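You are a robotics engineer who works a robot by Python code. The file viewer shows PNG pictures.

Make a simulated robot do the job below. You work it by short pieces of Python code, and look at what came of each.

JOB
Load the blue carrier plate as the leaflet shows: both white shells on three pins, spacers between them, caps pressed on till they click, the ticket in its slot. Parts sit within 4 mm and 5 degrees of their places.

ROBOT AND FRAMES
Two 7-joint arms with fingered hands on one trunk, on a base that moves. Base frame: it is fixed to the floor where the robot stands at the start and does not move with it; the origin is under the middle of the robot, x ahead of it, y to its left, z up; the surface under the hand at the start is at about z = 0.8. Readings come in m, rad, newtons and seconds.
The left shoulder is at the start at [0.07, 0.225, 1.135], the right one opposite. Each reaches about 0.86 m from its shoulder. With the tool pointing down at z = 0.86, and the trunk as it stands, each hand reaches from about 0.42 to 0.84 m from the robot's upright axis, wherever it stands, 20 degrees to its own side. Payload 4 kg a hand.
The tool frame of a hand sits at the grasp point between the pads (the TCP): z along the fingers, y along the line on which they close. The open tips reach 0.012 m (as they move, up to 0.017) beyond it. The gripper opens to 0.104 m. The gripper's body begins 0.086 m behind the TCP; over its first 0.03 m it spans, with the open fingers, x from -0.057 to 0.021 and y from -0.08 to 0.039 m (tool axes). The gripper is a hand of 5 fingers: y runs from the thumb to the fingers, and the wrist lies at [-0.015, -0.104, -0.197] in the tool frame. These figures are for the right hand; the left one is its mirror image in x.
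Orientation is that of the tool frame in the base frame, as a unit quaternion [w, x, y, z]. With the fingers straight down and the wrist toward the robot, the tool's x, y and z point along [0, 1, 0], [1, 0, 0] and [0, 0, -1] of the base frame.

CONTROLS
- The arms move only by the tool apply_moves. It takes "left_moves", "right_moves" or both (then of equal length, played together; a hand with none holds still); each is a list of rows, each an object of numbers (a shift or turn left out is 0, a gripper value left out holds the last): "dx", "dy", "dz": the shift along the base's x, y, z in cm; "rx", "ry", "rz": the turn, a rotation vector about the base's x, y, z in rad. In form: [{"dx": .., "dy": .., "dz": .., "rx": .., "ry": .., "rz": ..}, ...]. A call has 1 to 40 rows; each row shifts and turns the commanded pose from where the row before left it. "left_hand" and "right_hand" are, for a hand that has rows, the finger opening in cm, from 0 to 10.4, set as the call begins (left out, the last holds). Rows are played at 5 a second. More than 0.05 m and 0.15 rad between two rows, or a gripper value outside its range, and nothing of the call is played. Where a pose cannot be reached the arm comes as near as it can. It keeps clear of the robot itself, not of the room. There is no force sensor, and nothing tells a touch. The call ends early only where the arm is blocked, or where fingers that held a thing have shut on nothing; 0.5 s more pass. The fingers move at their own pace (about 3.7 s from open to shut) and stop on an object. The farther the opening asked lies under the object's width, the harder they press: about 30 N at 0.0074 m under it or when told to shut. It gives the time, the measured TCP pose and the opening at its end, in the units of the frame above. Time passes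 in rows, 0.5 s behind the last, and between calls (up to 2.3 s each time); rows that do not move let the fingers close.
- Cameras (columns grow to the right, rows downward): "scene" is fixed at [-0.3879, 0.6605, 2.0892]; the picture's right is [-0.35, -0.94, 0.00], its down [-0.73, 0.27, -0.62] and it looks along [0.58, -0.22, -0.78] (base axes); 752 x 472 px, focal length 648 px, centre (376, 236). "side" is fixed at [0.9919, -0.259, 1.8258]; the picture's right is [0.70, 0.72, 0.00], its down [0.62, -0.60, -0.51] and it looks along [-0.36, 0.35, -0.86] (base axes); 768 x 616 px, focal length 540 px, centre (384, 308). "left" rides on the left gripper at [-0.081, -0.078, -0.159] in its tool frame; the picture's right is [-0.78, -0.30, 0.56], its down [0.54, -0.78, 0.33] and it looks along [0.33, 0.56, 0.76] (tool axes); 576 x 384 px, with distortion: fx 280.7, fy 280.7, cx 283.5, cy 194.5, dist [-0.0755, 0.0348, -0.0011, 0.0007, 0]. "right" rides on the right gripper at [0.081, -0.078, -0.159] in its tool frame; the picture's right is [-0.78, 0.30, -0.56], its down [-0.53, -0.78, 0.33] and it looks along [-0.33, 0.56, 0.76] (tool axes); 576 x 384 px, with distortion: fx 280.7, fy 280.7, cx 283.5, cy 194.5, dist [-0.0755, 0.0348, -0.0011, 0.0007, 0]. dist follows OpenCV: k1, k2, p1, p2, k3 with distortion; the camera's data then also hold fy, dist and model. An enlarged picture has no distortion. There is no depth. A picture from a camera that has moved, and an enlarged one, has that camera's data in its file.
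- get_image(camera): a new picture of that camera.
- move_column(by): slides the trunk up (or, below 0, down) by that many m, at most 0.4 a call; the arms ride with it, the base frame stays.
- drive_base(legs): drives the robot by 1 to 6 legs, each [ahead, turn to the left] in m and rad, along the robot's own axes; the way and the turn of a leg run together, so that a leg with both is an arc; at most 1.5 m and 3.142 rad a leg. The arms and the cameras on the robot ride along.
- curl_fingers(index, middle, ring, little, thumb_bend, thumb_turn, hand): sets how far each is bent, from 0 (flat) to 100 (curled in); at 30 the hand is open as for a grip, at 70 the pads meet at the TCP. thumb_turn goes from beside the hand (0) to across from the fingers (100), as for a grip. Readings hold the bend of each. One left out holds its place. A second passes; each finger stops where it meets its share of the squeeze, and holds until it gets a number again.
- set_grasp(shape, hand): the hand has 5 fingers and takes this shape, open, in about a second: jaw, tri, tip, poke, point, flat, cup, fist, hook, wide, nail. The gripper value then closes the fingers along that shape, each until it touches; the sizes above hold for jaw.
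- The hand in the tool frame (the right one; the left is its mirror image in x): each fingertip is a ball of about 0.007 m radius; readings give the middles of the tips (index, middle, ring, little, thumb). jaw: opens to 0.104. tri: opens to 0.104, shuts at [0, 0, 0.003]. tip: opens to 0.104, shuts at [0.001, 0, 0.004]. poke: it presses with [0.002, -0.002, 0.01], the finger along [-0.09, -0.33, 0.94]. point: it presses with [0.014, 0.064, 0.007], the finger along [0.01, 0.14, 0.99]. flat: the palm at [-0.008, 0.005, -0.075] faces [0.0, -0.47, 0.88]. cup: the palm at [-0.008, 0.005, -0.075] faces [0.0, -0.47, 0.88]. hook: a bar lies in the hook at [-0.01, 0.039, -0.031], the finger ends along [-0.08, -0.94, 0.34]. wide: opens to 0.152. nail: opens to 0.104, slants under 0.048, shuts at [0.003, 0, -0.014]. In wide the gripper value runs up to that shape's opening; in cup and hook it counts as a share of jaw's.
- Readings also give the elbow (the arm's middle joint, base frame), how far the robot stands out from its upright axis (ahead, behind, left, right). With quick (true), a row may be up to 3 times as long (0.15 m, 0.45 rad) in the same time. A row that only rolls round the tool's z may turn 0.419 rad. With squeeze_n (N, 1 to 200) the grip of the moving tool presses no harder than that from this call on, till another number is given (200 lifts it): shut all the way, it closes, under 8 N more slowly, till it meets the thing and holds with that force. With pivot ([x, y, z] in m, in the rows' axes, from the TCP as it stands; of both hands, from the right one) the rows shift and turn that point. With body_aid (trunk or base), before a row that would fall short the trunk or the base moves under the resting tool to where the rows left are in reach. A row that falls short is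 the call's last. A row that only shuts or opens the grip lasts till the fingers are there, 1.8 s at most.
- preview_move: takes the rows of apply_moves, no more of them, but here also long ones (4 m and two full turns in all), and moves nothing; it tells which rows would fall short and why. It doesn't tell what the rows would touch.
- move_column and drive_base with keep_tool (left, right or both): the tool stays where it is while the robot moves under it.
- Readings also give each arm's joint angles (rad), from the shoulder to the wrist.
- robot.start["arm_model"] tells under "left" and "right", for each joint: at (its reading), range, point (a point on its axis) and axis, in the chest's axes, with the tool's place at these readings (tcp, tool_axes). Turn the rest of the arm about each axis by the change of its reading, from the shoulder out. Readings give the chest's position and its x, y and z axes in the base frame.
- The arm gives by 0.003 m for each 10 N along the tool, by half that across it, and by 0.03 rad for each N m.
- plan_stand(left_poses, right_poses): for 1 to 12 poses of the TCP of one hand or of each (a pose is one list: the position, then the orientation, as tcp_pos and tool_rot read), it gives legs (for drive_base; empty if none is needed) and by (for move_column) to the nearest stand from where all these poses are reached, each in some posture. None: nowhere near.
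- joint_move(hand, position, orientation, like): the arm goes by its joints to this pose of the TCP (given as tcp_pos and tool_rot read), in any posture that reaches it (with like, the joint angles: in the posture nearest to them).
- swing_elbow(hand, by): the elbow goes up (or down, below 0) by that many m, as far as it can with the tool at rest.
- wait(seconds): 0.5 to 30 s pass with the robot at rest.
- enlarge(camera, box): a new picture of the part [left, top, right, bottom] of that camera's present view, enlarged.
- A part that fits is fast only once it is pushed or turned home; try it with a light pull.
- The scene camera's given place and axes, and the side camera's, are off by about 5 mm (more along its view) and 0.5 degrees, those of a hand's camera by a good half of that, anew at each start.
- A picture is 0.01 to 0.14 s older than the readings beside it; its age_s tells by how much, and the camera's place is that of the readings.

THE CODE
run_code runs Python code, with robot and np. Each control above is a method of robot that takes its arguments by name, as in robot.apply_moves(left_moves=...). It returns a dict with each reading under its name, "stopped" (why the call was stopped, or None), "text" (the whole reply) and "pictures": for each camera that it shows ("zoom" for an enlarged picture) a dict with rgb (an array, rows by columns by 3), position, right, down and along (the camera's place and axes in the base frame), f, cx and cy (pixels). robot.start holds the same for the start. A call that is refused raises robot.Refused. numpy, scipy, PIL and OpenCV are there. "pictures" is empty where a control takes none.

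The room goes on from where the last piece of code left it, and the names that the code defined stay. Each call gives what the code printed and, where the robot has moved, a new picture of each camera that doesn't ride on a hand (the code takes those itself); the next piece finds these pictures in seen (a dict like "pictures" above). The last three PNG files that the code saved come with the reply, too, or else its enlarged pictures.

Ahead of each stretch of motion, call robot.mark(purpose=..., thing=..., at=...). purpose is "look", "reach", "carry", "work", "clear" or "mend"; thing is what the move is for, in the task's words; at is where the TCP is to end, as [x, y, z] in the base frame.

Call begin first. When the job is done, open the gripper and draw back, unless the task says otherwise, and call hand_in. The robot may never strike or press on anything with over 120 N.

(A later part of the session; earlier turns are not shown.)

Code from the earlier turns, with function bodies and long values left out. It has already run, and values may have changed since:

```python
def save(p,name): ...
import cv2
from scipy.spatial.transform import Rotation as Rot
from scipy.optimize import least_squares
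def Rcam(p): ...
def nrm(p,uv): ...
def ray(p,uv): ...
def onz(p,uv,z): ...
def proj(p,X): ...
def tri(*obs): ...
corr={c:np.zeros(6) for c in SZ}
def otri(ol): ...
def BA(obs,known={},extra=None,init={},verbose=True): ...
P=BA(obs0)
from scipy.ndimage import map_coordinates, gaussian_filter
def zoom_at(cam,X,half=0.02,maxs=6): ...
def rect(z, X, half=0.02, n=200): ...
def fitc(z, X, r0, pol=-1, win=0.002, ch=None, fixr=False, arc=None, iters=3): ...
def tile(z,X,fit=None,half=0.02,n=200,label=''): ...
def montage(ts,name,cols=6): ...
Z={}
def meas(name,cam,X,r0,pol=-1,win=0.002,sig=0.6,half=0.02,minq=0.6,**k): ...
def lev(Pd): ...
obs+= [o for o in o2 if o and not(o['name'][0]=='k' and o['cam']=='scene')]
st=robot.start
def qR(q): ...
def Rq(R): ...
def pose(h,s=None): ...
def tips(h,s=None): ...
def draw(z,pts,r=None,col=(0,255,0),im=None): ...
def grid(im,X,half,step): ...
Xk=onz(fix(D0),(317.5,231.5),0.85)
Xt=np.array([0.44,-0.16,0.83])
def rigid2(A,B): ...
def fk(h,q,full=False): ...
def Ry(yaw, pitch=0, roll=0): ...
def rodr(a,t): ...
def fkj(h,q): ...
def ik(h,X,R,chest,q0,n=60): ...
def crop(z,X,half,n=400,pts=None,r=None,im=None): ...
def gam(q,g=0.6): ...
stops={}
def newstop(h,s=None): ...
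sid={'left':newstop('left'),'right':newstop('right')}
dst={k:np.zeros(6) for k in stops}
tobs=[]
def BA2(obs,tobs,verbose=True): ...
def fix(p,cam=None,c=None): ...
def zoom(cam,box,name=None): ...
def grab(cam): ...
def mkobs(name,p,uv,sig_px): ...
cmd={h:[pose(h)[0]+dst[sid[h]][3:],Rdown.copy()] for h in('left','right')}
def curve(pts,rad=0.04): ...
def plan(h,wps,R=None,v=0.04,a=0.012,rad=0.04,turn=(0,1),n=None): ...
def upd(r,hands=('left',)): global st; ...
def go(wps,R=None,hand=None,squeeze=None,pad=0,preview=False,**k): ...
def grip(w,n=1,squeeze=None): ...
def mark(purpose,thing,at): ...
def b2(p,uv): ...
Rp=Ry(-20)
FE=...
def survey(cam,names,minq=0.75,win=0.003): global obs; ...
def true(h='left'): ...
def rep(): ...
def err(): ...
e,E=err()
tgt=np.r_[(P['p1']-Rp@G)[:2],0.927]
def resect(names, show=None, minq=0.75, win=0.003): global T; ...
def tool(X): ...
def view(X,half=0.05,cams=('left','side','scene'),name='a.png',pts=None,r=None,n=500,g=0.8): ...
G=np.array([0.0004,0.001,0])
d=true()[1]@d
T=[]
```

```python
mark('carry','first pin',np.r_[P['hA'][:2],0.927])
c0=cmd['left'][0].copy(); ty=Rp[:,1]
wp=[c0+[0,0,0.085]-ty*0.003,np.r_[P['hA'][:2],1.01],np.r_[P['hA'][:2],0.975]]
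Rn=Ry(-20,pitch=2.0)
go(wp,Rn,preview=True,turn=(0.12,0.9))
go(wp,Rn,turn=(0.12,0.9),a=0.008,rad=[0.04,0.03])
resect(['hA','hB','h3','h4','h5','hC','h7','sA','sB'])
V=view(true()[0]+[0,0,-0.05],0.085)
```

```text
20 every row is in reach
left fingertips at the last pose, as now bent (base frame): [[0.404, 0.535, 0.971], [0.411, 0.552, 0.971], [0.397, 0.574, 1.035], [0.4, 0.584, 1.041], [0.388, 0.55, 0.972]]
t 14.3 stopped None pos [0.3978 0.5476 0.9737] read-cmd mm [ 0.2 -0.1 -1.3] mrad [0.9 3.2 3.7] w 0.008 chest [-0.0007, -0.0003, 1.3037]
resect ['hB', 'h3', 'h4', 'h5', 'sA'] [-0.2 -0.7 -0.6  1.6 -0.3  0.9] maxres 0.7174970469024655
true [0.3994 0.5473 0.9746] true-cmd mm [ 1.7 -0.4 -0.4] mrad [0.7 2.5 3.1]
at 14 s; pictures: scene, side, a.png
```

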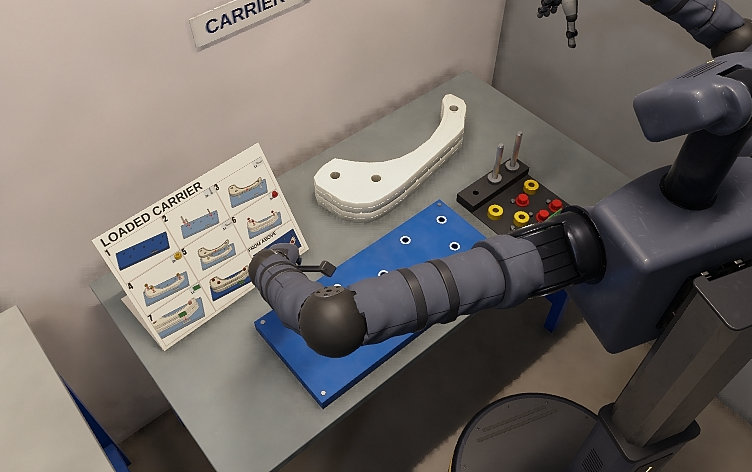

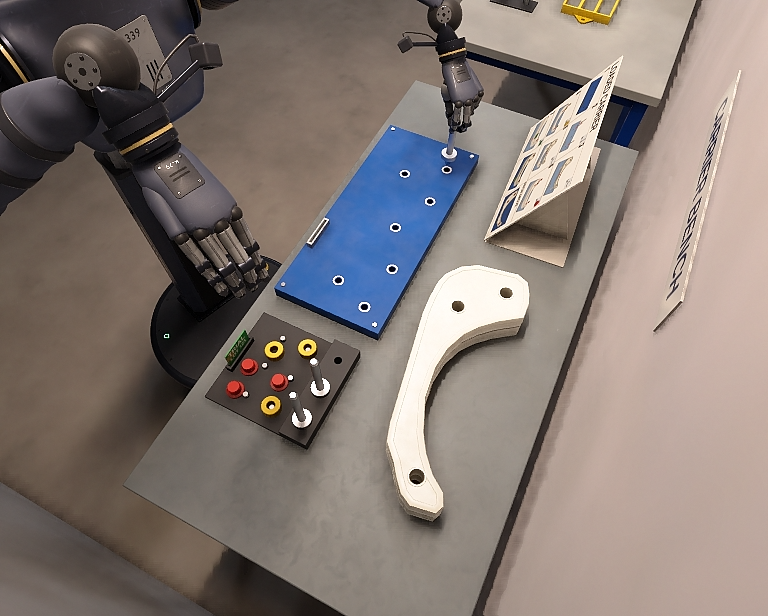

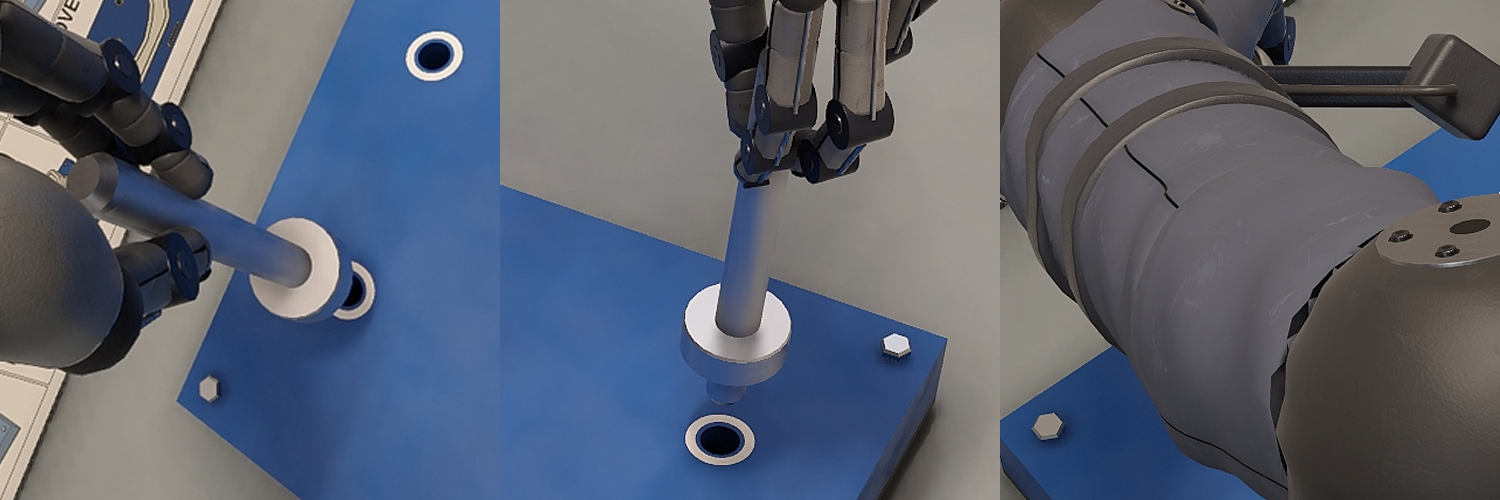

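```python
def edges(model,x,cpos):
    R=Rot.from_rotvec([x[3],x[4],0]).as_matrix(); cl=R.T@(cpos-x[:3]); Pp=[];Tt=[];I=[]
    for j,m in enumerate(model):
        if m[0]=='circ':
            th=np.linspace(0,2*np.pi,48,endpoint=False)
            if len(m)>3: th=np.arctan2(cl[1],cl[0])+(np.linspace(-1.3,1.3,24) if m[3]=='near' else np.pi+np.linspace(-1.4,1.4,24))
            Pp.append(np.c_[m[2]*np.cos(th),m[2]*np.sin(th),np.full(len(th),m[1])]); Tt.append(np.c_[-np.sin(th),np.cos(th),0*th]); I+=[j]*len(th)
        else:
            az=np.arctan2(cl[1],cl[0]); da=np.arccos(min(1,m[3]/np.hypot(*cl[:2]))); zz=np.linspace(m[1],m[2],m[4] if len(m)>4 else 30)
            for sgn in(1,-1):
                a=az+sgn*da; Pp.append(np.c_[np.full(len(zz),m[3]*np.cos(a)),np.full(len(zz),m[3]*np.sin(a)),zz]); Tt.append(np.tile([0,0,sgn*1.],(len(zz),1))); I+=[j]*len(zz)
    return np.vstack(Pp)@R.T+x[:3],np.vstack(Tt)@R.T,np.array(I)
def fitrev(model,x0,pics,wins=(0.004,0.003,0.002,0.001,0.0006),name='a.png',prior=(0.01,0.01,0.003,0.1,0.1),edges=edges,half=None,ctr=None):
    x=np.array(x0,float); x0=x.copy(); ps=[fix(z) for z in pics]; ims=[gaussian_filter(z['rgb'].astype(float),(0.7,0.7,0)) for z in pics]
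    for win in wins:
        M=[]
        for p,im in zip(ps,ims):
            E,Tt,I=edges(model,x,p['position']); uv=proj(p,E); t=proj(p,E+Tt*1e-4)-uv; t/=np.linalg.norm(t,axis=1)[:,None]; nn=np.c_[t[:,1],-t[:,0]]
            sc=p['f']/((E-p['position'])@p['along']); s=np.linspace(-win,win,41); S=uv[:,None]+nn[:,None]*(s[None]*sc[:,None])[...,None]
            v=np.stack([map_coordinates(im[...,c],[S[...,1],S[...,0]],order=3,mode='nearest') for c in range(3)],-1)
            g=np.linalg.norm(np.gradient(v,axis=1),axis=2)/((s[1]-s[0])*sc[:,None]); k=(g*np.exp(-0.5*(s/win)**2)).argmax(1); ar=np.arange(len(k))
            ok=(k>0)&(k<40)&(g[ar,k]>3); M.append((S[ar,k],nn,sc,ok,I))
        def f(x):
            return np.concatenate([(((proj(p,edges(model,x,p['position'])[0])-m[0])*m[1]).sum(1)/m[2])[m[3]]/(win/6) for p,m in zip(ps,M)]+[(x-x0)/np.array(prior)])
        x=least_squares(f,x,loss='cauchy',x_scale=np.array(prior)).x
    out=[]
    for p,z,m in zip(ps,pics,M):
        E=edges(model,x,p['position'])[0]; r=((proj(p,E)-m[0])*m[1]).sum(1)/m[2]; good=m[3]&(np.abs(r)<0.00035)
        print(' ',z['cam'],[(int(j),f'{good[m[4]==j].mean():.2f}',round(float(np.median(r[(m[4]==j)&m[3]]))*1000,2) if ((m[4]==j)&m[3]).any() else None) for j in np.unique(m[4])])
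        c=E.mean(0) if ctr is None else ctr; q=gam(crop(z,c,half or np.abs(E-c).max()*1.3,500),0.8); im=q['rgb'].copy(); uv=proj(fix(q),E)
        for u,g in zip(uv,good): cv2.circle(im,(int(u[0]*16),int(u[1]*16)),16,(0,255,0) if g else (255,0,255),-1,cv2.LINE_AA,4)
        out.append(im)
    montage(out,name,len(out)); return x
PIN=[('circ',0,0.0184),('circ',0.1175,0.0055),('cyl',0.003,0.108,0.0078),('cyl',-0.03,-0.022,0.0065,5),('circ',-0.0105,0.019,'near')]
def pinfit(x0,cams=('left','side'),**k):
    grab('left'); pics=[zoom_at(c,np.array(x0[:3])+[0,0,0.06 if c=='left' else 0.04],0.06) for c in cams]
    x=fitrev(PIN,x0,pics,**k); R=Rot.from_rotvec([x[3],x[4],0]).as_matrix()
    print('collar',x[:3],'tilt deg',np.degrees(x[3:]),'tool collar',tool(x[:3]),'axis in tool',true()[1].T@R[:,2]); return x,R
p,R=true(); x,Rx=pinfit(np.r_[p+R@[0.0006,-0.0005,0.083],0,0])
print('tip-hole',x[:3]-Rx[:,2]*0.036-P['hA'])
```

```text
left [(0, '0.85', -0.05), (1, '0.88', -0.03), (2, '0.83', 0.13), (3, '0.00', None), (4, '0.58', 0.27)]
  side [(0, '0.81', -0.06), (1, '0.29', 0.21), (2, '0.68', 0.12), (3, '0.10', 0.23), (4, '0.17', 0.6)]
collar [0.3985 0.5469 0.8925] tilt deg [0.0189 1.8751] tool collar [-0.0006 -0.0034  0.082 ] axis in tool [ 0.0106  0.0632 -0.9979]
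tip-hole [-0.0003 -0.0007  0.0219]
at 14 s; pictures: a.png
```

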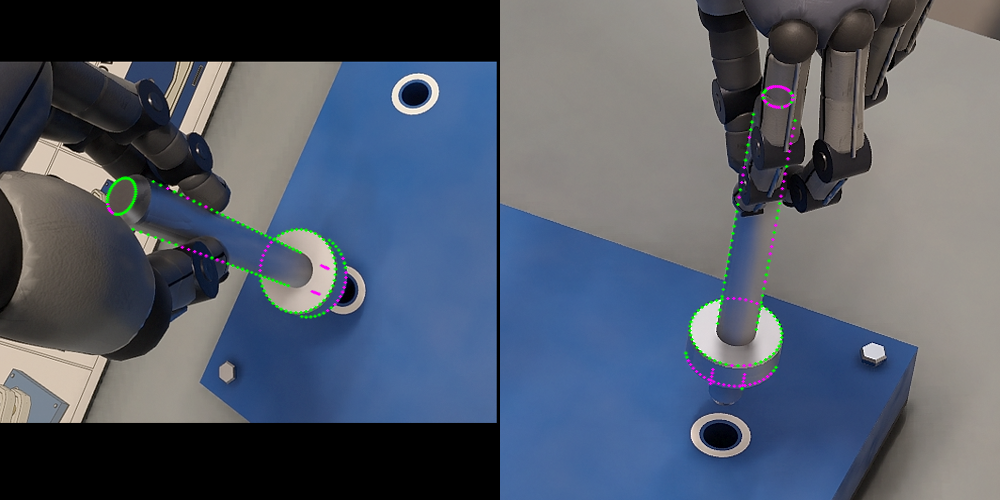

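```python
PIN=[('circ',0,0.0184),('circ',0.1175,0.0055),('cyl',0.003,0.108,0.0077),('circ',-0.010,0.0188,'near')]
def align(x,Rx,target,ref=0.0,gain=1.0):
    # new commanded pose that puts the part upright with its point at height ref on its axis at target
    p,R=true(); ax=Rx[:,2]; rv=np.cross(ax,[0,0,1]); D=Rot.from_rotvec(rv*gain).as_matrix()
    q=x[:3]+ax*ref; pn=np.array(target)-D@(q-p)
    return cmd['left'][0]+pn-p, D@cmd['left'][1]
pn,Rn=align(x,Rx,P['hA']+[0,0,0.004],-0.036)
go([pn],Rn,v=0.008)
resect(['hB','h3','h4','h5','hC','h7','sA','sB'])
p,R=true(); x,Rx=pinfit(np.r_[p+R@[-0.0006,-0.0034,0.082],0,0])
print('tip-hole',x[:3]-Rx[:,2]*0.036-P['hA'])
view(P['hA']+[0,0,0.015],0.03,cams=('side',),name='b.png',pts=[x[:3]-Rx[:,2]*d for d in (0.02,0.025,0.03,0.035)]+[P['hA']],n=700);
```

```text
t 15.3 stopped None pos [0.3956 0.5484 0.9571] read-cmd mm [ 1.5 -0.  -0. ] mrad [-0.8  0.3  5. ] w 0.008 chest [-0.0007, -0.0001, 1.3037]
resect ['hB', 'h3', 'h4', 'h5', 'sA'] [-0.4 -0.6 -1.8  0.2 -0.2  0.7] maxres 0.5365953499376908
true [0.3958 0.5482 0.9578] true-cmd mm [ 1.7 -0.2  0.7] mrad [-1.2 -0.3  3.2]
  left [(0, '0.88', -0.04), (1, '0.85', -0.04), (2, '0.82', 0.21), (3, '0.29', 0.53)]
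  side [(0, '0.81', -0.06), (1, '0.33', 0.1), (2, '0.58', 0.18), (3, '0.04', 0.59)]
collar [0.398  0.5479 0.8762] tilt deg [ 0.0007 -0.1389] tool collar [-0.0003 -0.0032  0.0816] axis in tool [ 0.009   0.0642 -0.9979]
tip-hole [0.0005 0.0002 0.0056]
at 15 s; pictures: scene, side, a.png, b.png
```

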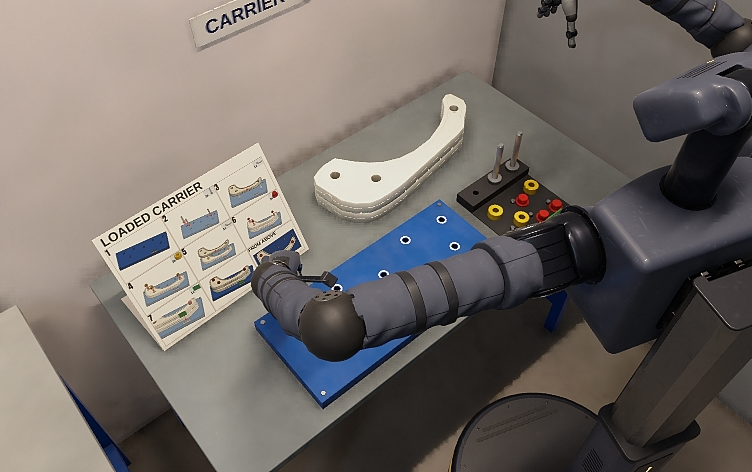

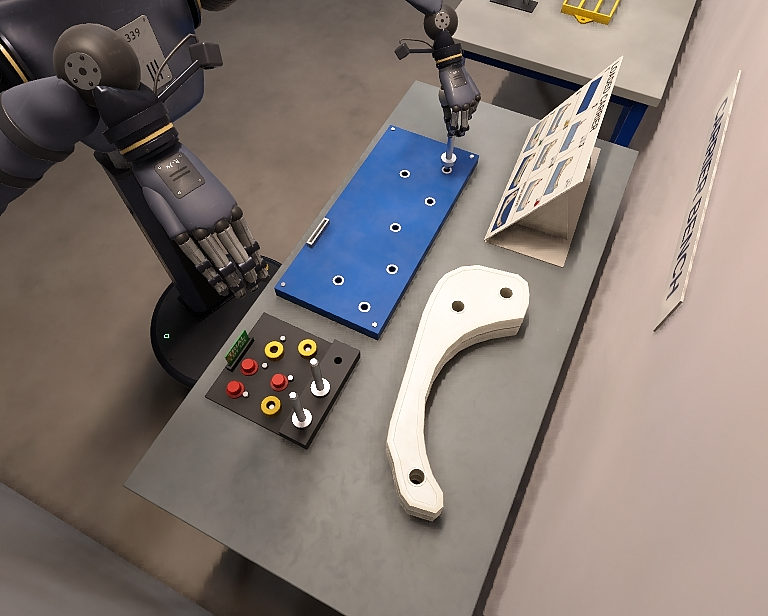

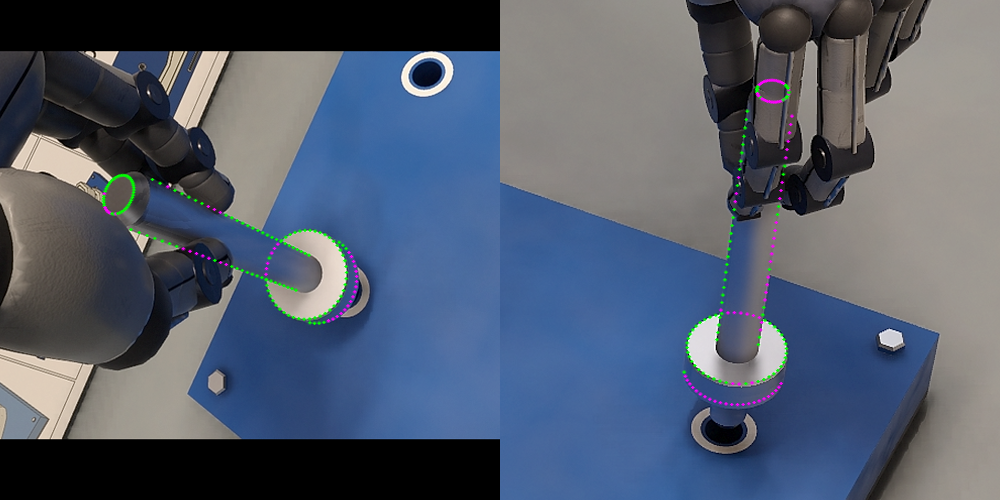

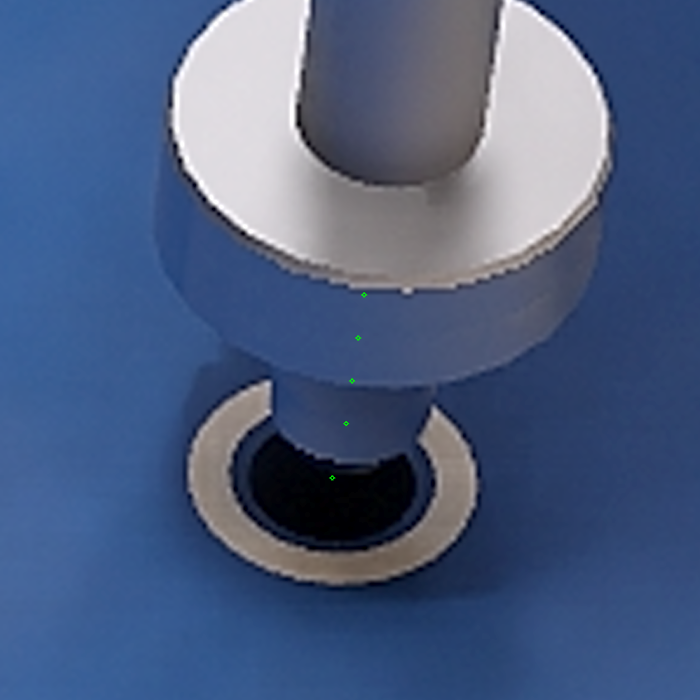

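```python
PIN=[('circ',0,0.0184),('circ',0.1175,0.0055),('cyl',0.003,0.108,0.0079),('circ',-0.0112,0.019,'near')]
d=np.r_[P['hA'][:2],0.8435]-x[:3]; c0=cmd['left'][0].copy()
mark('work','first pin',c0+d)
go([c0+[d[0],d[1],-0.005],c0+d],v=0.006,a=0.002,rad=0.002)
resect(['hB','h3','h4','h5','hC','h7','sA','sB'])
p,R=true(); x,Rx=pinfit(np.r_[p+R@[-0.0003,-0.0032,0.0812],0,0])
print('collar-hole',x[:3]-P['hA'],P['k2'])
view(P['hA']+[0,0,0.005],0.03,cams=('side','left'),name='b.png',n=500);
```

```text
t 17.3 stopped None pos [0.394  0.5484 0.9277] read-cmd mm [0.3 0.2 3.3] mrad [ 0.3 -1.3  6.6] w 0.0072 chest [-0.0009, -0.0003, 1.3038]
resect ['hB', 'h3', 'h4', 'sA'] [ 0.2  0.2 -0.7  1.  -0.9  0. ] maxres 0.22175417865616387
true [0.395  0.5475 0.9277] true-cmd mm [ 1.3 -0.6  3.3] mrad [ 0.5 -1.1  6. ]
  left [(0, '0.85', -0.05), (1, '0.81', -0.03), (2, '0.78', 0.05), (3, '0.92', 0.1)]
  side [(0, '0.83', -0.05), (1, '0.46', 0.01), (2, '0.80', 0.06), (3, '0.50', 0.36)]
collar [0.3974 0.5474 0.8464] tilt deg [-0.0691 -0.0852] tool collar [-0.0003 -0.0032  0.0813] axis in tool [ 0.0124  0.0648 -0.9978]
collar-hole [-0.0002 -0.0002  0.0118] [ 0.6225 -0.0661  0.8452]
at 17 s; pictures: scene, side, a.png, b.png
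```

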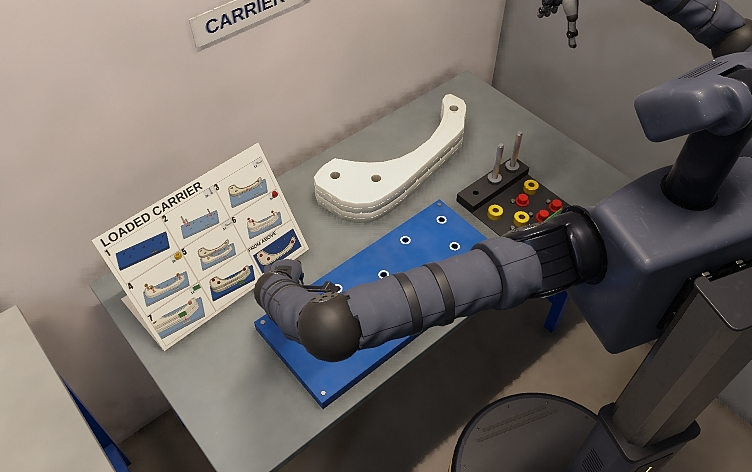

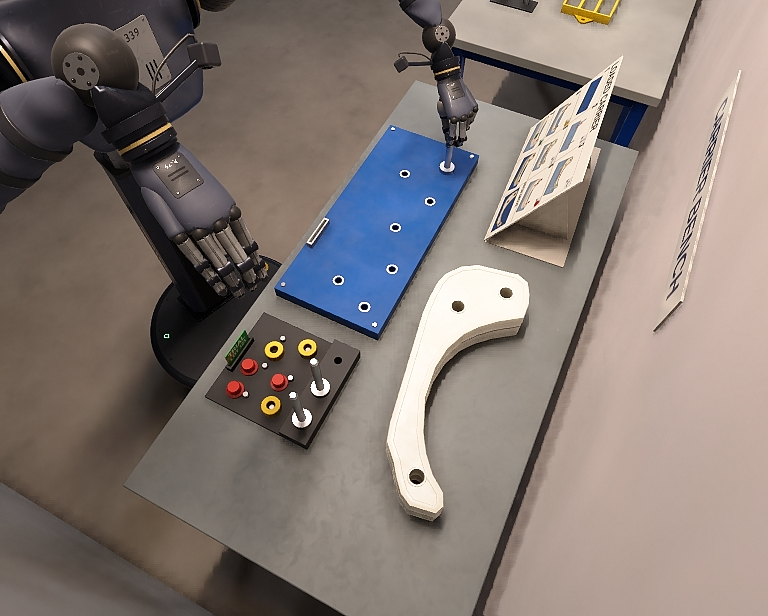

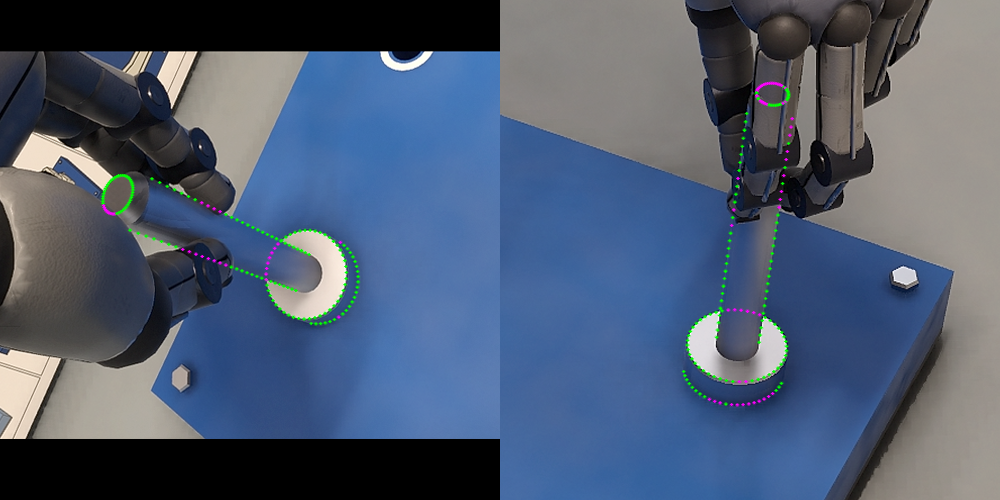

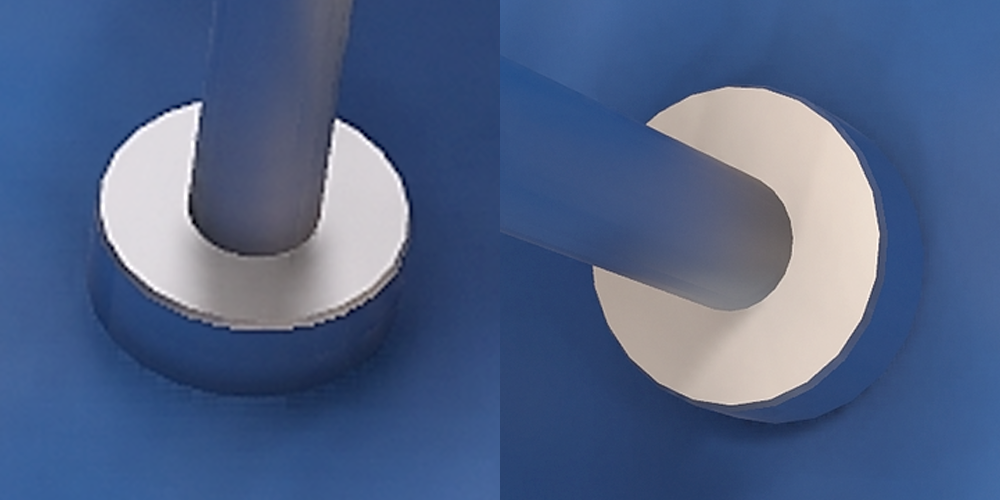

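```python
c0=cmd['left'][0].copy()
go([c0+[0,0,-0.004]],n=2)
resect(['hB','h3','h4','h5','sA','sB'])
x,Rx=pinfit(x); print('collar-hole',x[:3]-P['hA'])
go([c0+[0,0,0.005]],n=3)
resect(['hB','h3','h4','h5','sA','sB'])
x,Rx=pinfit(x); print('collar-hole',x[:3]-P['hA'])
```

```text
t 18.0 stopped None pos [0.3943 0.5483 0.9272] read-cmd mm [0.6 0.1 6.8] mrad [ 1.4 -2.9  6.7] w 0.0079 chest [-0.0014, -0.0005, 1.3044]
resect ['hB', 'h3', 'h4', 'sA'] [0.5 0.1 0.5 0.7 0.8 0.4] maxres 0.3833012331591612
true [0.395  0.5491 0.9276] true-cmd mm [1.2 0.9 7.2] mrad [ 1.9 -2.8  7.2]
  left [(0, '0.85', -0.06), (1, '0.79', -0.01), (2, '0.80', 0.05), (3, '1.00', 0.13)]
  side [(0, '0.81', -0.05), (1, '0.46', -0.01), (2, '0.80', 0.12), (3, '0.67', 0.32)]
collar [0.3975 0.5474 0.8463] tilt deg [-0.0477 -0.0747] tool collar [-0.0019 -0.0025  0.0812] axis in tool [ 0.014   0.0662 -0.9977]
collar-hole [-0.0001 -0.0002  0.0117]
t 18.9 stopped None pos [0.3937 0.5482 0.9282] read-cmd mm [-0.   0.  -1.2] mrad [-1.9  2.   3.8] w 0.0078 chest [0.0004, 0.0017, 1.3038]
resect ['hB', 'h3', 'h4', 'sA'] [-0.6 -0.1 -0.   1.9 -0.2  0.6] maxres 0.2929539099263967
true [0.3956 0.548  0.9288] true-cmd mm [ 1.9 -0.2 -0.7] mrad [-2.5  1.9  3.7]
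  left [(0, '0.85', -0.05), (1, '0.83', -0.04), (2, '0.78', 0.05), (3, '0.92', 0.12)]
  side [(0, '0.85', -0.05), (1, '0.42', 0.02), (2, '0.73', 0.06), (3, '0.33', 0.4)]
collar [0.3975 0.5475 0.8465] tilt deg [ 0.0722 -0.3639] tool collar [-0.0005 -0.0034  0.0822] axis in tool [ 0.0045  0.0593 -0.9982]
collar-hole [-0.0001 -0.0002  0.0119]
at 19 s; pictures: scene, side, a.png
```

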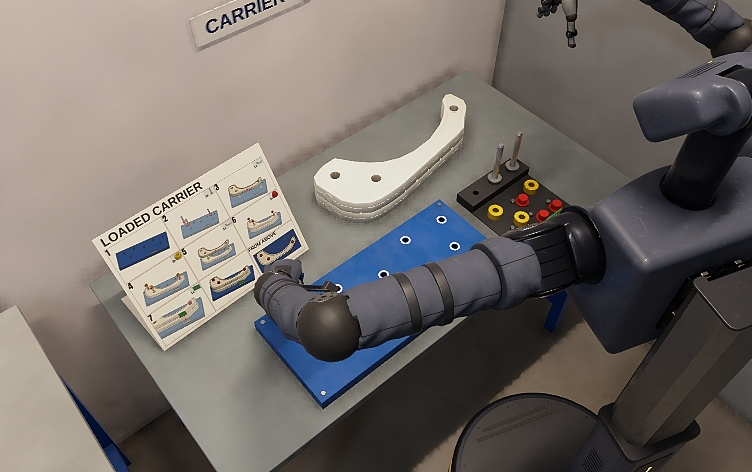

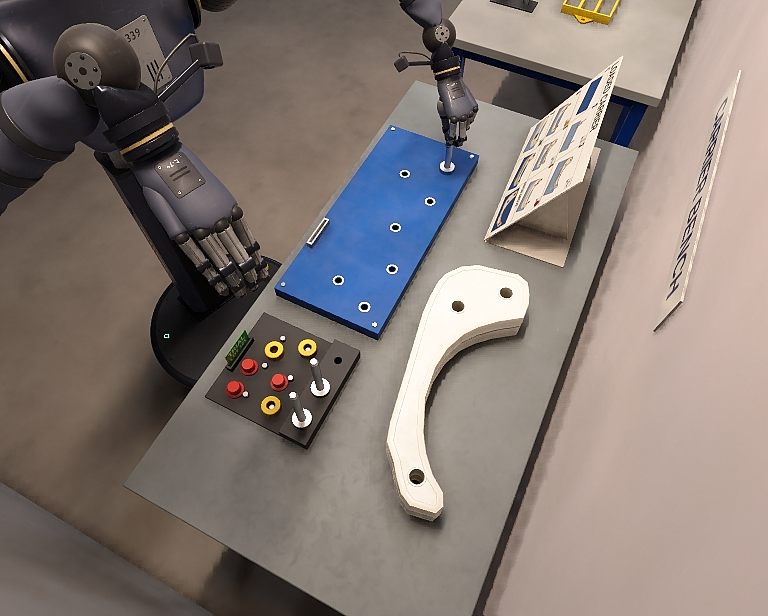

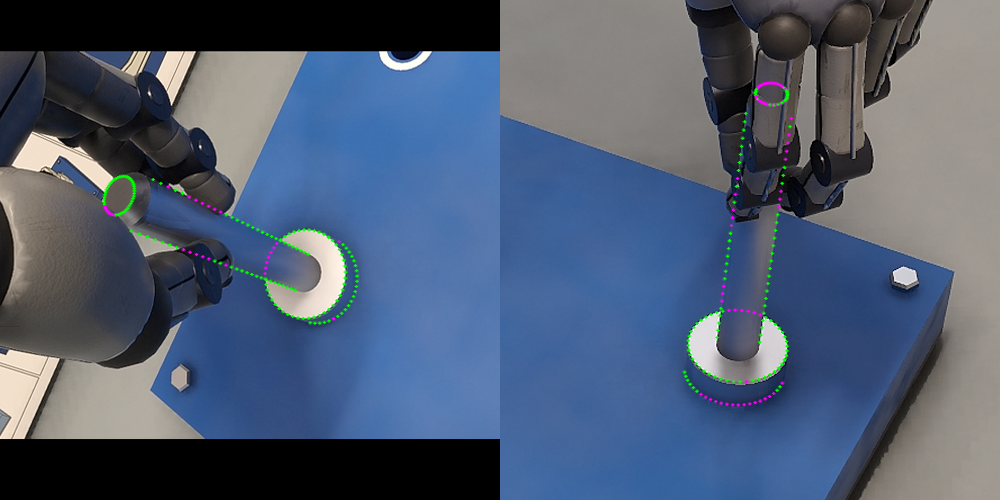

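```python
def go(wps,R=None,hand=None,squeeze=None,pad=0,lead=0,preview=False,**k):
    rows,end=plan('left',wps,R,**k); rows=[{'dx':0}]*lead+rows+[{'dx':0}]*pad
    if preview:
        t=robot.preview_move(left_moves=rows)['text']; print(len(rows),t[:500] if not t.startswith('every row') else 'in reach'); return t.startswith('every row')
    kw={}
    if hand is not None: kw['left_hand']=hand
    if squeeze is not None: kw['squeeze_n']=squeeze
    r=robot.apply_moves(left_moves=rows,**kw); cmd['left']=list(end); upd(r); return r
def gop(wps,R=None,**k):
    assert go(wps,R,preview=True,**k); r=go(wps,R,**k); assert not r['stopped']; return r
Gp=np.array([0.0004,0.0018,0.003]); Rp=Ry(-20,pitch=3.6)
c0=cmd['left'][0].copy()
mark('clear','first pin',c0+[0,0,0.06])
grip(3.4)
tgt=np.r_[P['p2'][:2],0.925]-Rp@Gp
mark('reach','second pin',tgt)
gop([np.r_[c0[:2],1.04],np.r_[tgt[:2],1.04],tgt],Rp,a=0.007,rad=0.05,turn=(0.1,0.85))
resect(['p3','k3','y1','y2','y3','c1','c2','c3','t2','t4','t3','sC'])
print('pin in tool',tool(np.r_[P['p2'][:2],0.925]),st['left_fingertips'])
view(true()[0],0.06,cams=('left','side'),pts=tips('left'),r=0.007);
```

```text
t 20.4 stopped None pos [0.3928 0.5493 0.9273] read-cmd mm [-0.9  1.1 -2.1] mrad [-0.3  3.1  3.8] w 0.0356 chest [0.0003, 0.0014, 1.304]
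[57.0, 57.0, 97.0, 96.0, 56.0, 100.0] [[-0.0091, 0.0246, 0.0037], [0.007, 0.024, 0.0035], [0.0255, -0.0068, -0.0584], [0.036, -0.0073, -0.0619], [0.0008, -0.0247, 0.0032]]
27 in reach
t 26.9 stopped None pos [ 0.6215 -0.0665  0.927 ] read-cmd mm [ 1.  -0.7 -0.9] mrad [2.7 2.  4.9] w 0.0359 chest [0.0003, 0.0012, 1.3043]
resect ['k3', 'y3', 'c1', 't2', 't4', 't3'] [ 1.1 -1.4  1.2  1.6  1.2  0.1] maxres 0.4233408299808561
true [ 0.6231 -0.0653  0.9271] true-cmd mm [ 2.7  0.5 -0.8] mrad [3.7 0.6 6. ]
pin in tool [-0.001  -0.0005  0.0021] [[-0.0091, 0.0246, 0.0037], [0.007, 0.024, 0.0035], [0.0249, -0.0069, -0.0558], [0.036, -0.0073, -0.0619], [0.0006, -0.0251, 0.0026]]
at 27 s; pictures: scene, side, a.png
```

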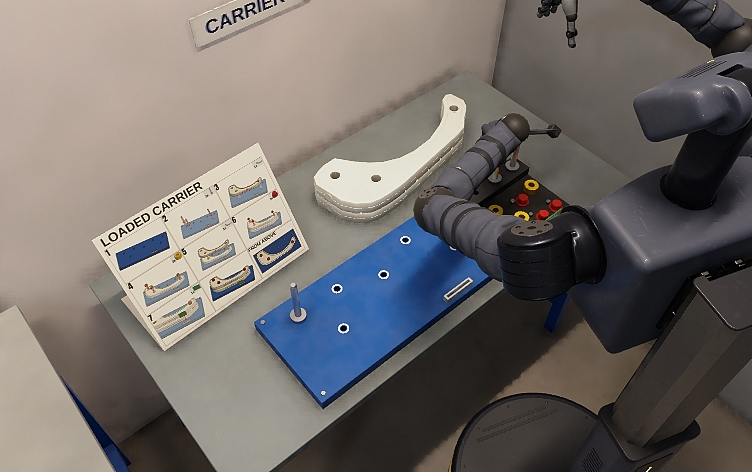

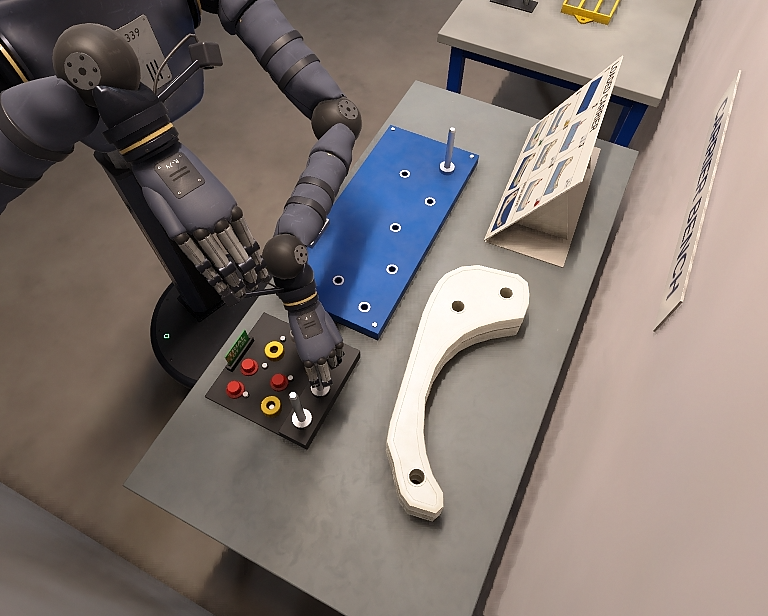

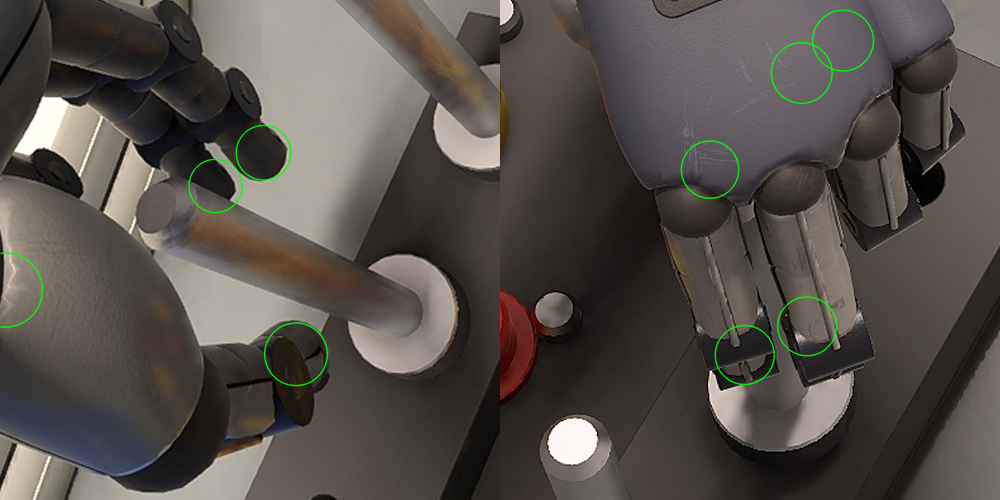

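```python
def close_on(X,G,squeeze=20,pad=5,gain=0.7):
    d=tool(X)-G; d[2]=0; d=true()[1]@d; d[2]=0
    go([cmd['left'][0]+d*gain],hand=0.0,squeeze=squeeze,n=1,pad=pad); print(st['left_bend'],st['left_fingertips'])
close_on(np.r_[P['p2'][:2],0.925],Gp)
assert 0.005<st['left_gripper_width']<0.014
c0=cmd['left'][0].copy(); tgt=np.r_[P['hB'][:2],0.961]-Rp@Gp-[0.001,0,0]
mark('carry','second pin',tgt-[0,0,0.035])
gop([c0+[0,0,0.085],np.r_[tgt[:2],1.0],tgt],a=0.008,rad=[0.04,0.03])
resect(['hA','h3','h4','h5','hC','h7','sA','sB'])
p,R=true(); x,Rx=pinfit(np.r_[p+R@[-0.0003,-0.0032,0.082],0,0])
print('tip-hole',x[:3]-Rx[:,2]*0.036-P['hB'])
```

```text
t 28.6 stopped None pos [ 0.6193 -0.0665  0.9272] read-cmd mm [ 0.7 -0.3 -0.7] mrad [1.1 0.9 3.7] w 0.0109 chest [0.0018, -0.0009, 1.3048]
[69.0, 66.0, 95.0, 96.0, 63.0, 100.0] [[-0.0097, 0.0069, 0.0038], [0.0094, 0.0122, 0.0041], [0.0249, -0.0069, -0.0558], [0.036, -0.0073, -0.0619], [0.0, -0.0165, 0.0025]]
23 in reach
t 33.9 stopped None pos [0.3318 0.4609 0.9628] read-cmd mm [ 1.3 -1.3 -1.1] mrad [-0.2  2.6  6.4] w 0.0014 chest [0.0016, -0.0008, 1.3047]
resect ['h3', 'h4', 'h5', 'sA', 'sB'] [-0.6 -1.7  0.6  1.2 -0.4  0.6] maxres 0.31203949902232003
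true [0.333  0.4605 0.9634] true-cmd mm [ 2.5 -1.6 -0.5] mrad [-0.7  0.9  7. ]
  left [(0, '0.83', -0.08), (1, '0.54', -0.01), (2, '0.63', 0.05), (3, '0.96', 0.03)]
  side [(0, '0.83', -0.05), (1, '0.73', -0.01), (2, '0.87', -0.0), (3, '0.25', 0.48)]
collar [0.3323 0.4601 0.881 ] tilt deg [-2.5704  1.867 ] tool collar [-0.0005 -0.0057  0.0822] axis in tool [ 0.0522  0.0778 -0.9956]
tip-hole [-0.0024 -0.0033  0.0105]
at 34 s; pictures: scene, side, a.png
```

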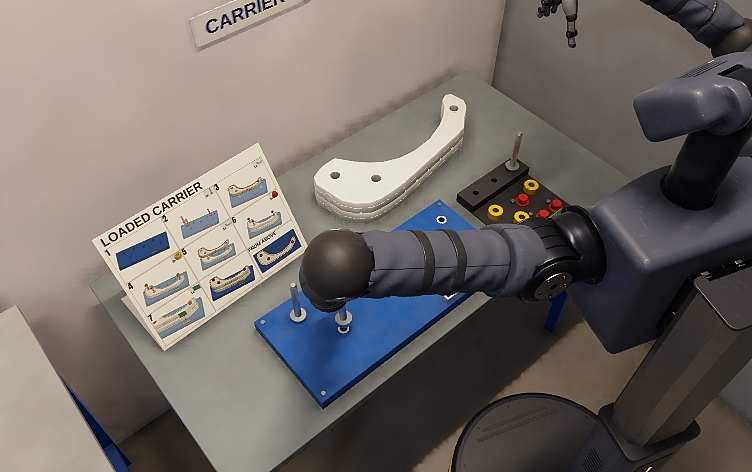

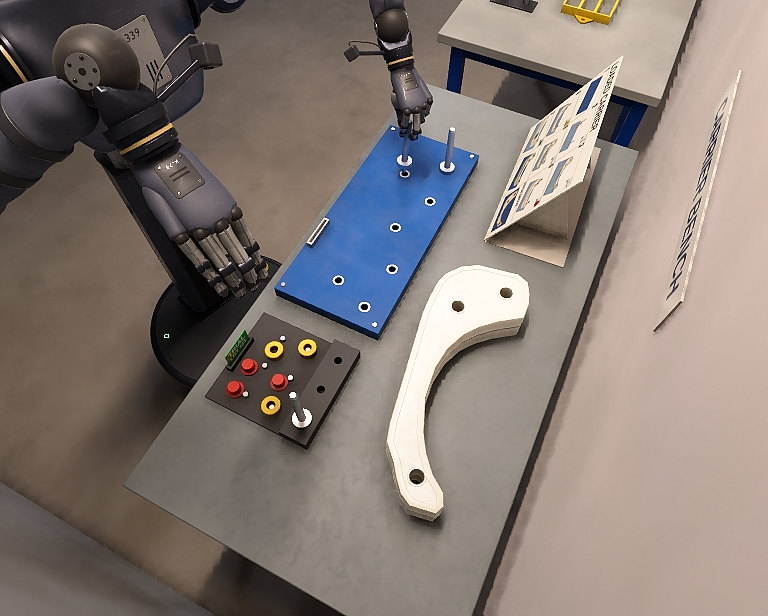

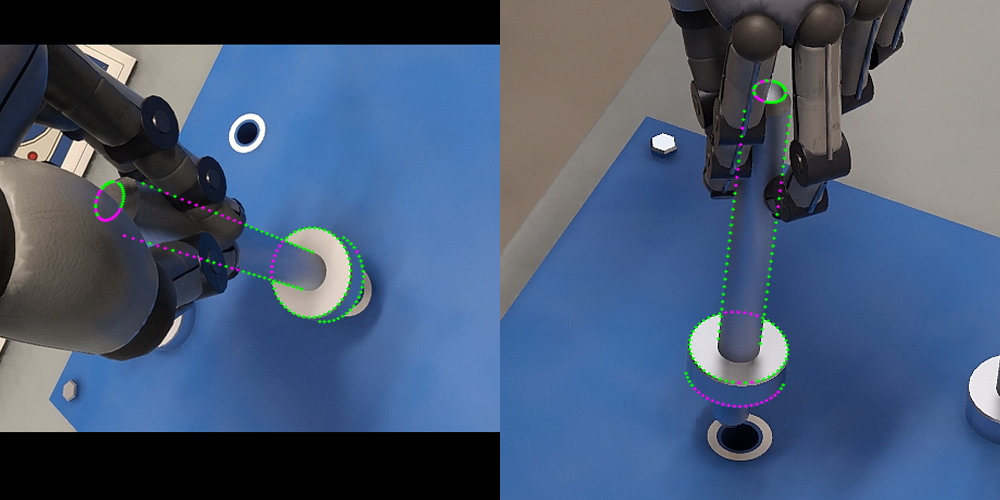

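```python
print(st['left_bend'],st['left_fingertips'])
def carry_est(x,Rx):
    p,R=true(); return R.T@(x[:3]-p),R.T@Rx[:,2]
def from_est(e):
    p,R=true(); a=R@e[1]; return np.r_[p+R@e[0],np.cross([0,0,1],a)[:2]]
e=carry_est(x,Rx)
pn,Rn=align(x,Rx,P['hB']+[0,0,0.003],-0.036)
go([pn],Rn,n=3)
resect(['hA','h3','h4','h5','hC','h7','sA','sB'])
x,Rx=pinfit(from_est(e),cams=('left','side','scene'))
print('tip-hole',x[:3]-Rx[:,2]*0.036-P['hB'])
```

```text
[72.0, 66.0, 100.0, 100.0, 67.0, 100.0] [[-0.0071, -0.0026, 0.002], [0.009, 0.0123, 0.0051], [0.0243, -0.0042, -0.0661], [0.037, -0.0048, -0.0718], [0.0, -0.0111, 0.0031]]
t 34.9 stopped None pos [0.3298 0.458  0.9542] read-cmd mm [ 0.7 -2.2 -2.2] mrad [1.1 3.8 6.6] w 0.0008 chest [0.0011, -0.0015, 1.3059]
resect ['h3', 'h4', 'h5', 'sA', 'sB'] [ 1.  -0.5  0.1  2.1 -0.2  0.2] maxres 0.4760543693585299
true [0.3319 0.4578 0.9544] true-cmd mm [ 2.8 -2.4 -2. ] mrad [2.1 3.3 6.7]
  left [(0, '0.85', -0.02), (1, '0.40', 0.13), (2, '0.65', 0.05), (3, '0.83', 0.11)]
  side [(0, '0.81', -0.05), (1, '0.65', 0.06), (2, '0.80', 0.06), (3, '0.33', 0.4)]
  scene [(0, '0.69', -0.05), (1, '0.19', 0.11), (2, '0.15', 0.03), (3, '0.83', 0.2)]
collar [0.3343 0.4634 0.8726] tilt deg [ 0.0648 -1.2473] tool collar [ 0.0016 -0.0057  0.0818] axis in tool [ 0.0457  0.054  -0.9975]
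tip-hole [0.0015 0.0016 0.002 ]
at 35 s; pictures: scene, side, a.png
```

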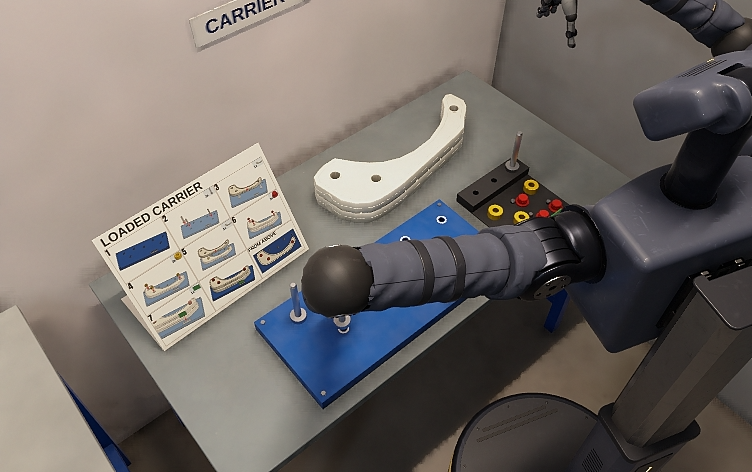

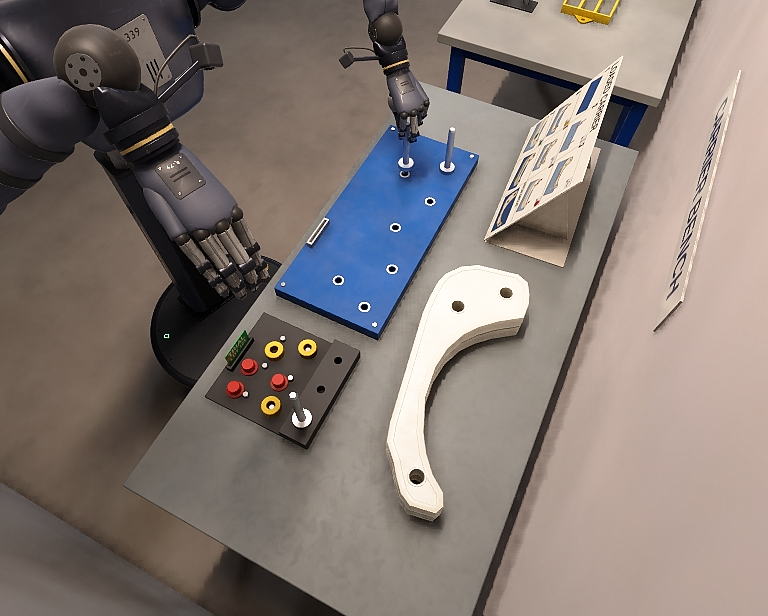

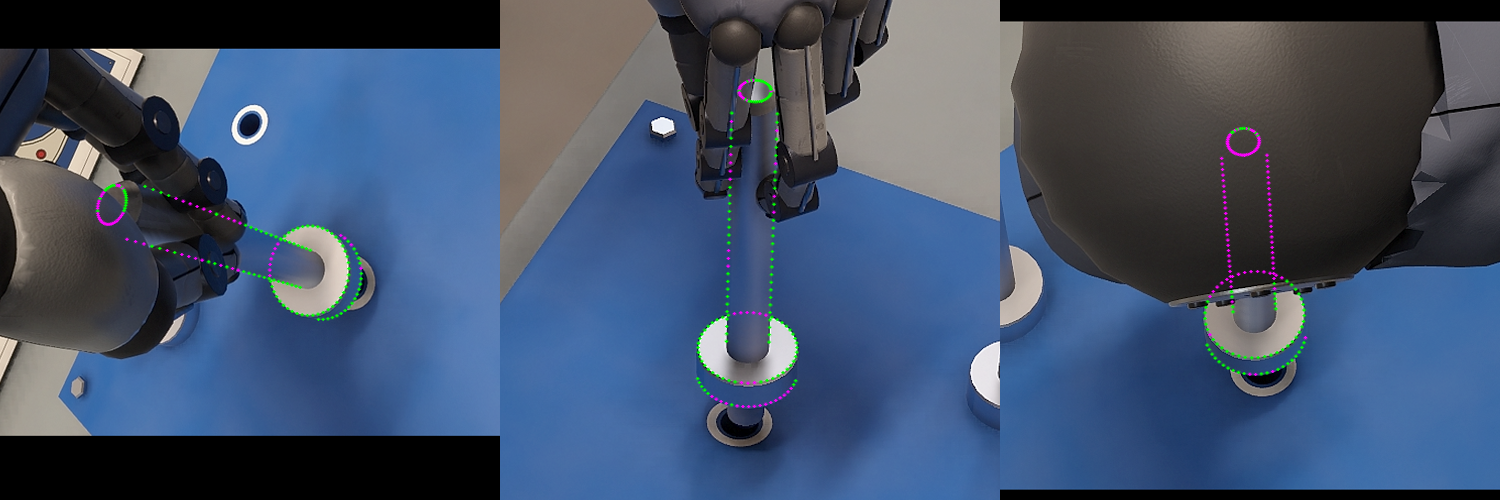

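```python
e=carry_est(x,Rx)
pn,Rn=align(x,Rx,P['hB']+[0,-0.0004,0.002],-0.036,gain=0.8)
mark('work','second pin',pn-[0,0,0.027])
r1,end=plan('left',[pn],Rn,n=2)
rows=r1+[{'dz':-0.2},{'dz':-0.4},{'dz':-0.4}]
r=robot.apply_moves(left_moves=rows); cmd['left']=[end[0]-[0,0,0.010],end[1]]; upd(r)
resect(['hA','h3','h4','h5','hC','h7','sA','sB'])
x,Rx=pinfit(from_est(e),cams=('left','side','scene'))
print('tip-hole',x[:3]-Rx[:,2]*0.036-P['hB'],st['left_fingertips'])
```

```text
t 36.4 stopped None pos [0.3326 0.4575 0.9505] read-cmd mm [ 3.  -0.8  4.1] mrad [-1.9 -4.2  3.7] w 0.0008 chest [-0.001, -0.0001, 1.3067]
resect ['h3', 'h4', 'h5', 'sA', 'sB'] [-0.   0.6 -0.8  2.5 -0.7  0.6] maxres 0.31182638519590755
true [0.3351 0.4568 0.9511] true-cmd mm [ 5.5 -1.5  4.6] mrad [-1.9 -3.6  3. ]
  left [(0, '0.83', -0.04), (1, '0.42', 0.01), (2, '0.62', 0.06), (3, '0.83', 0.16)]
  side [(0, '0.88', -0.06), (1, '0.67', -0.02), (2, '0.75', 0.07), (3, '0.46', 0.35)]
  scene [(0, '0.52', -0.05), (1, '0.33', -0.05), (2, '0.08', 0.01), (3, '0.83', 0.29)]
collar [0.3346 0.4638 0.8701] tilt deg [1.9137 0.4746] tool collar [ 0.0027 -0.0082  0.0809] axis in tool [ 0.0173  0.0851 -0.9962]
tip-hole [ 0.0007  0.0032 -0.0005] [[-0.0077, -0.0044, 0.0009], [0.0094, 0.0111, 0.0057], [0.0243, -0.0042, -0.0661], [0.037, -0.0048, -0.0718], [0.0012, -0.0116, 0.0031]]
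at 36 s; pictures: scene, side, a.png
```

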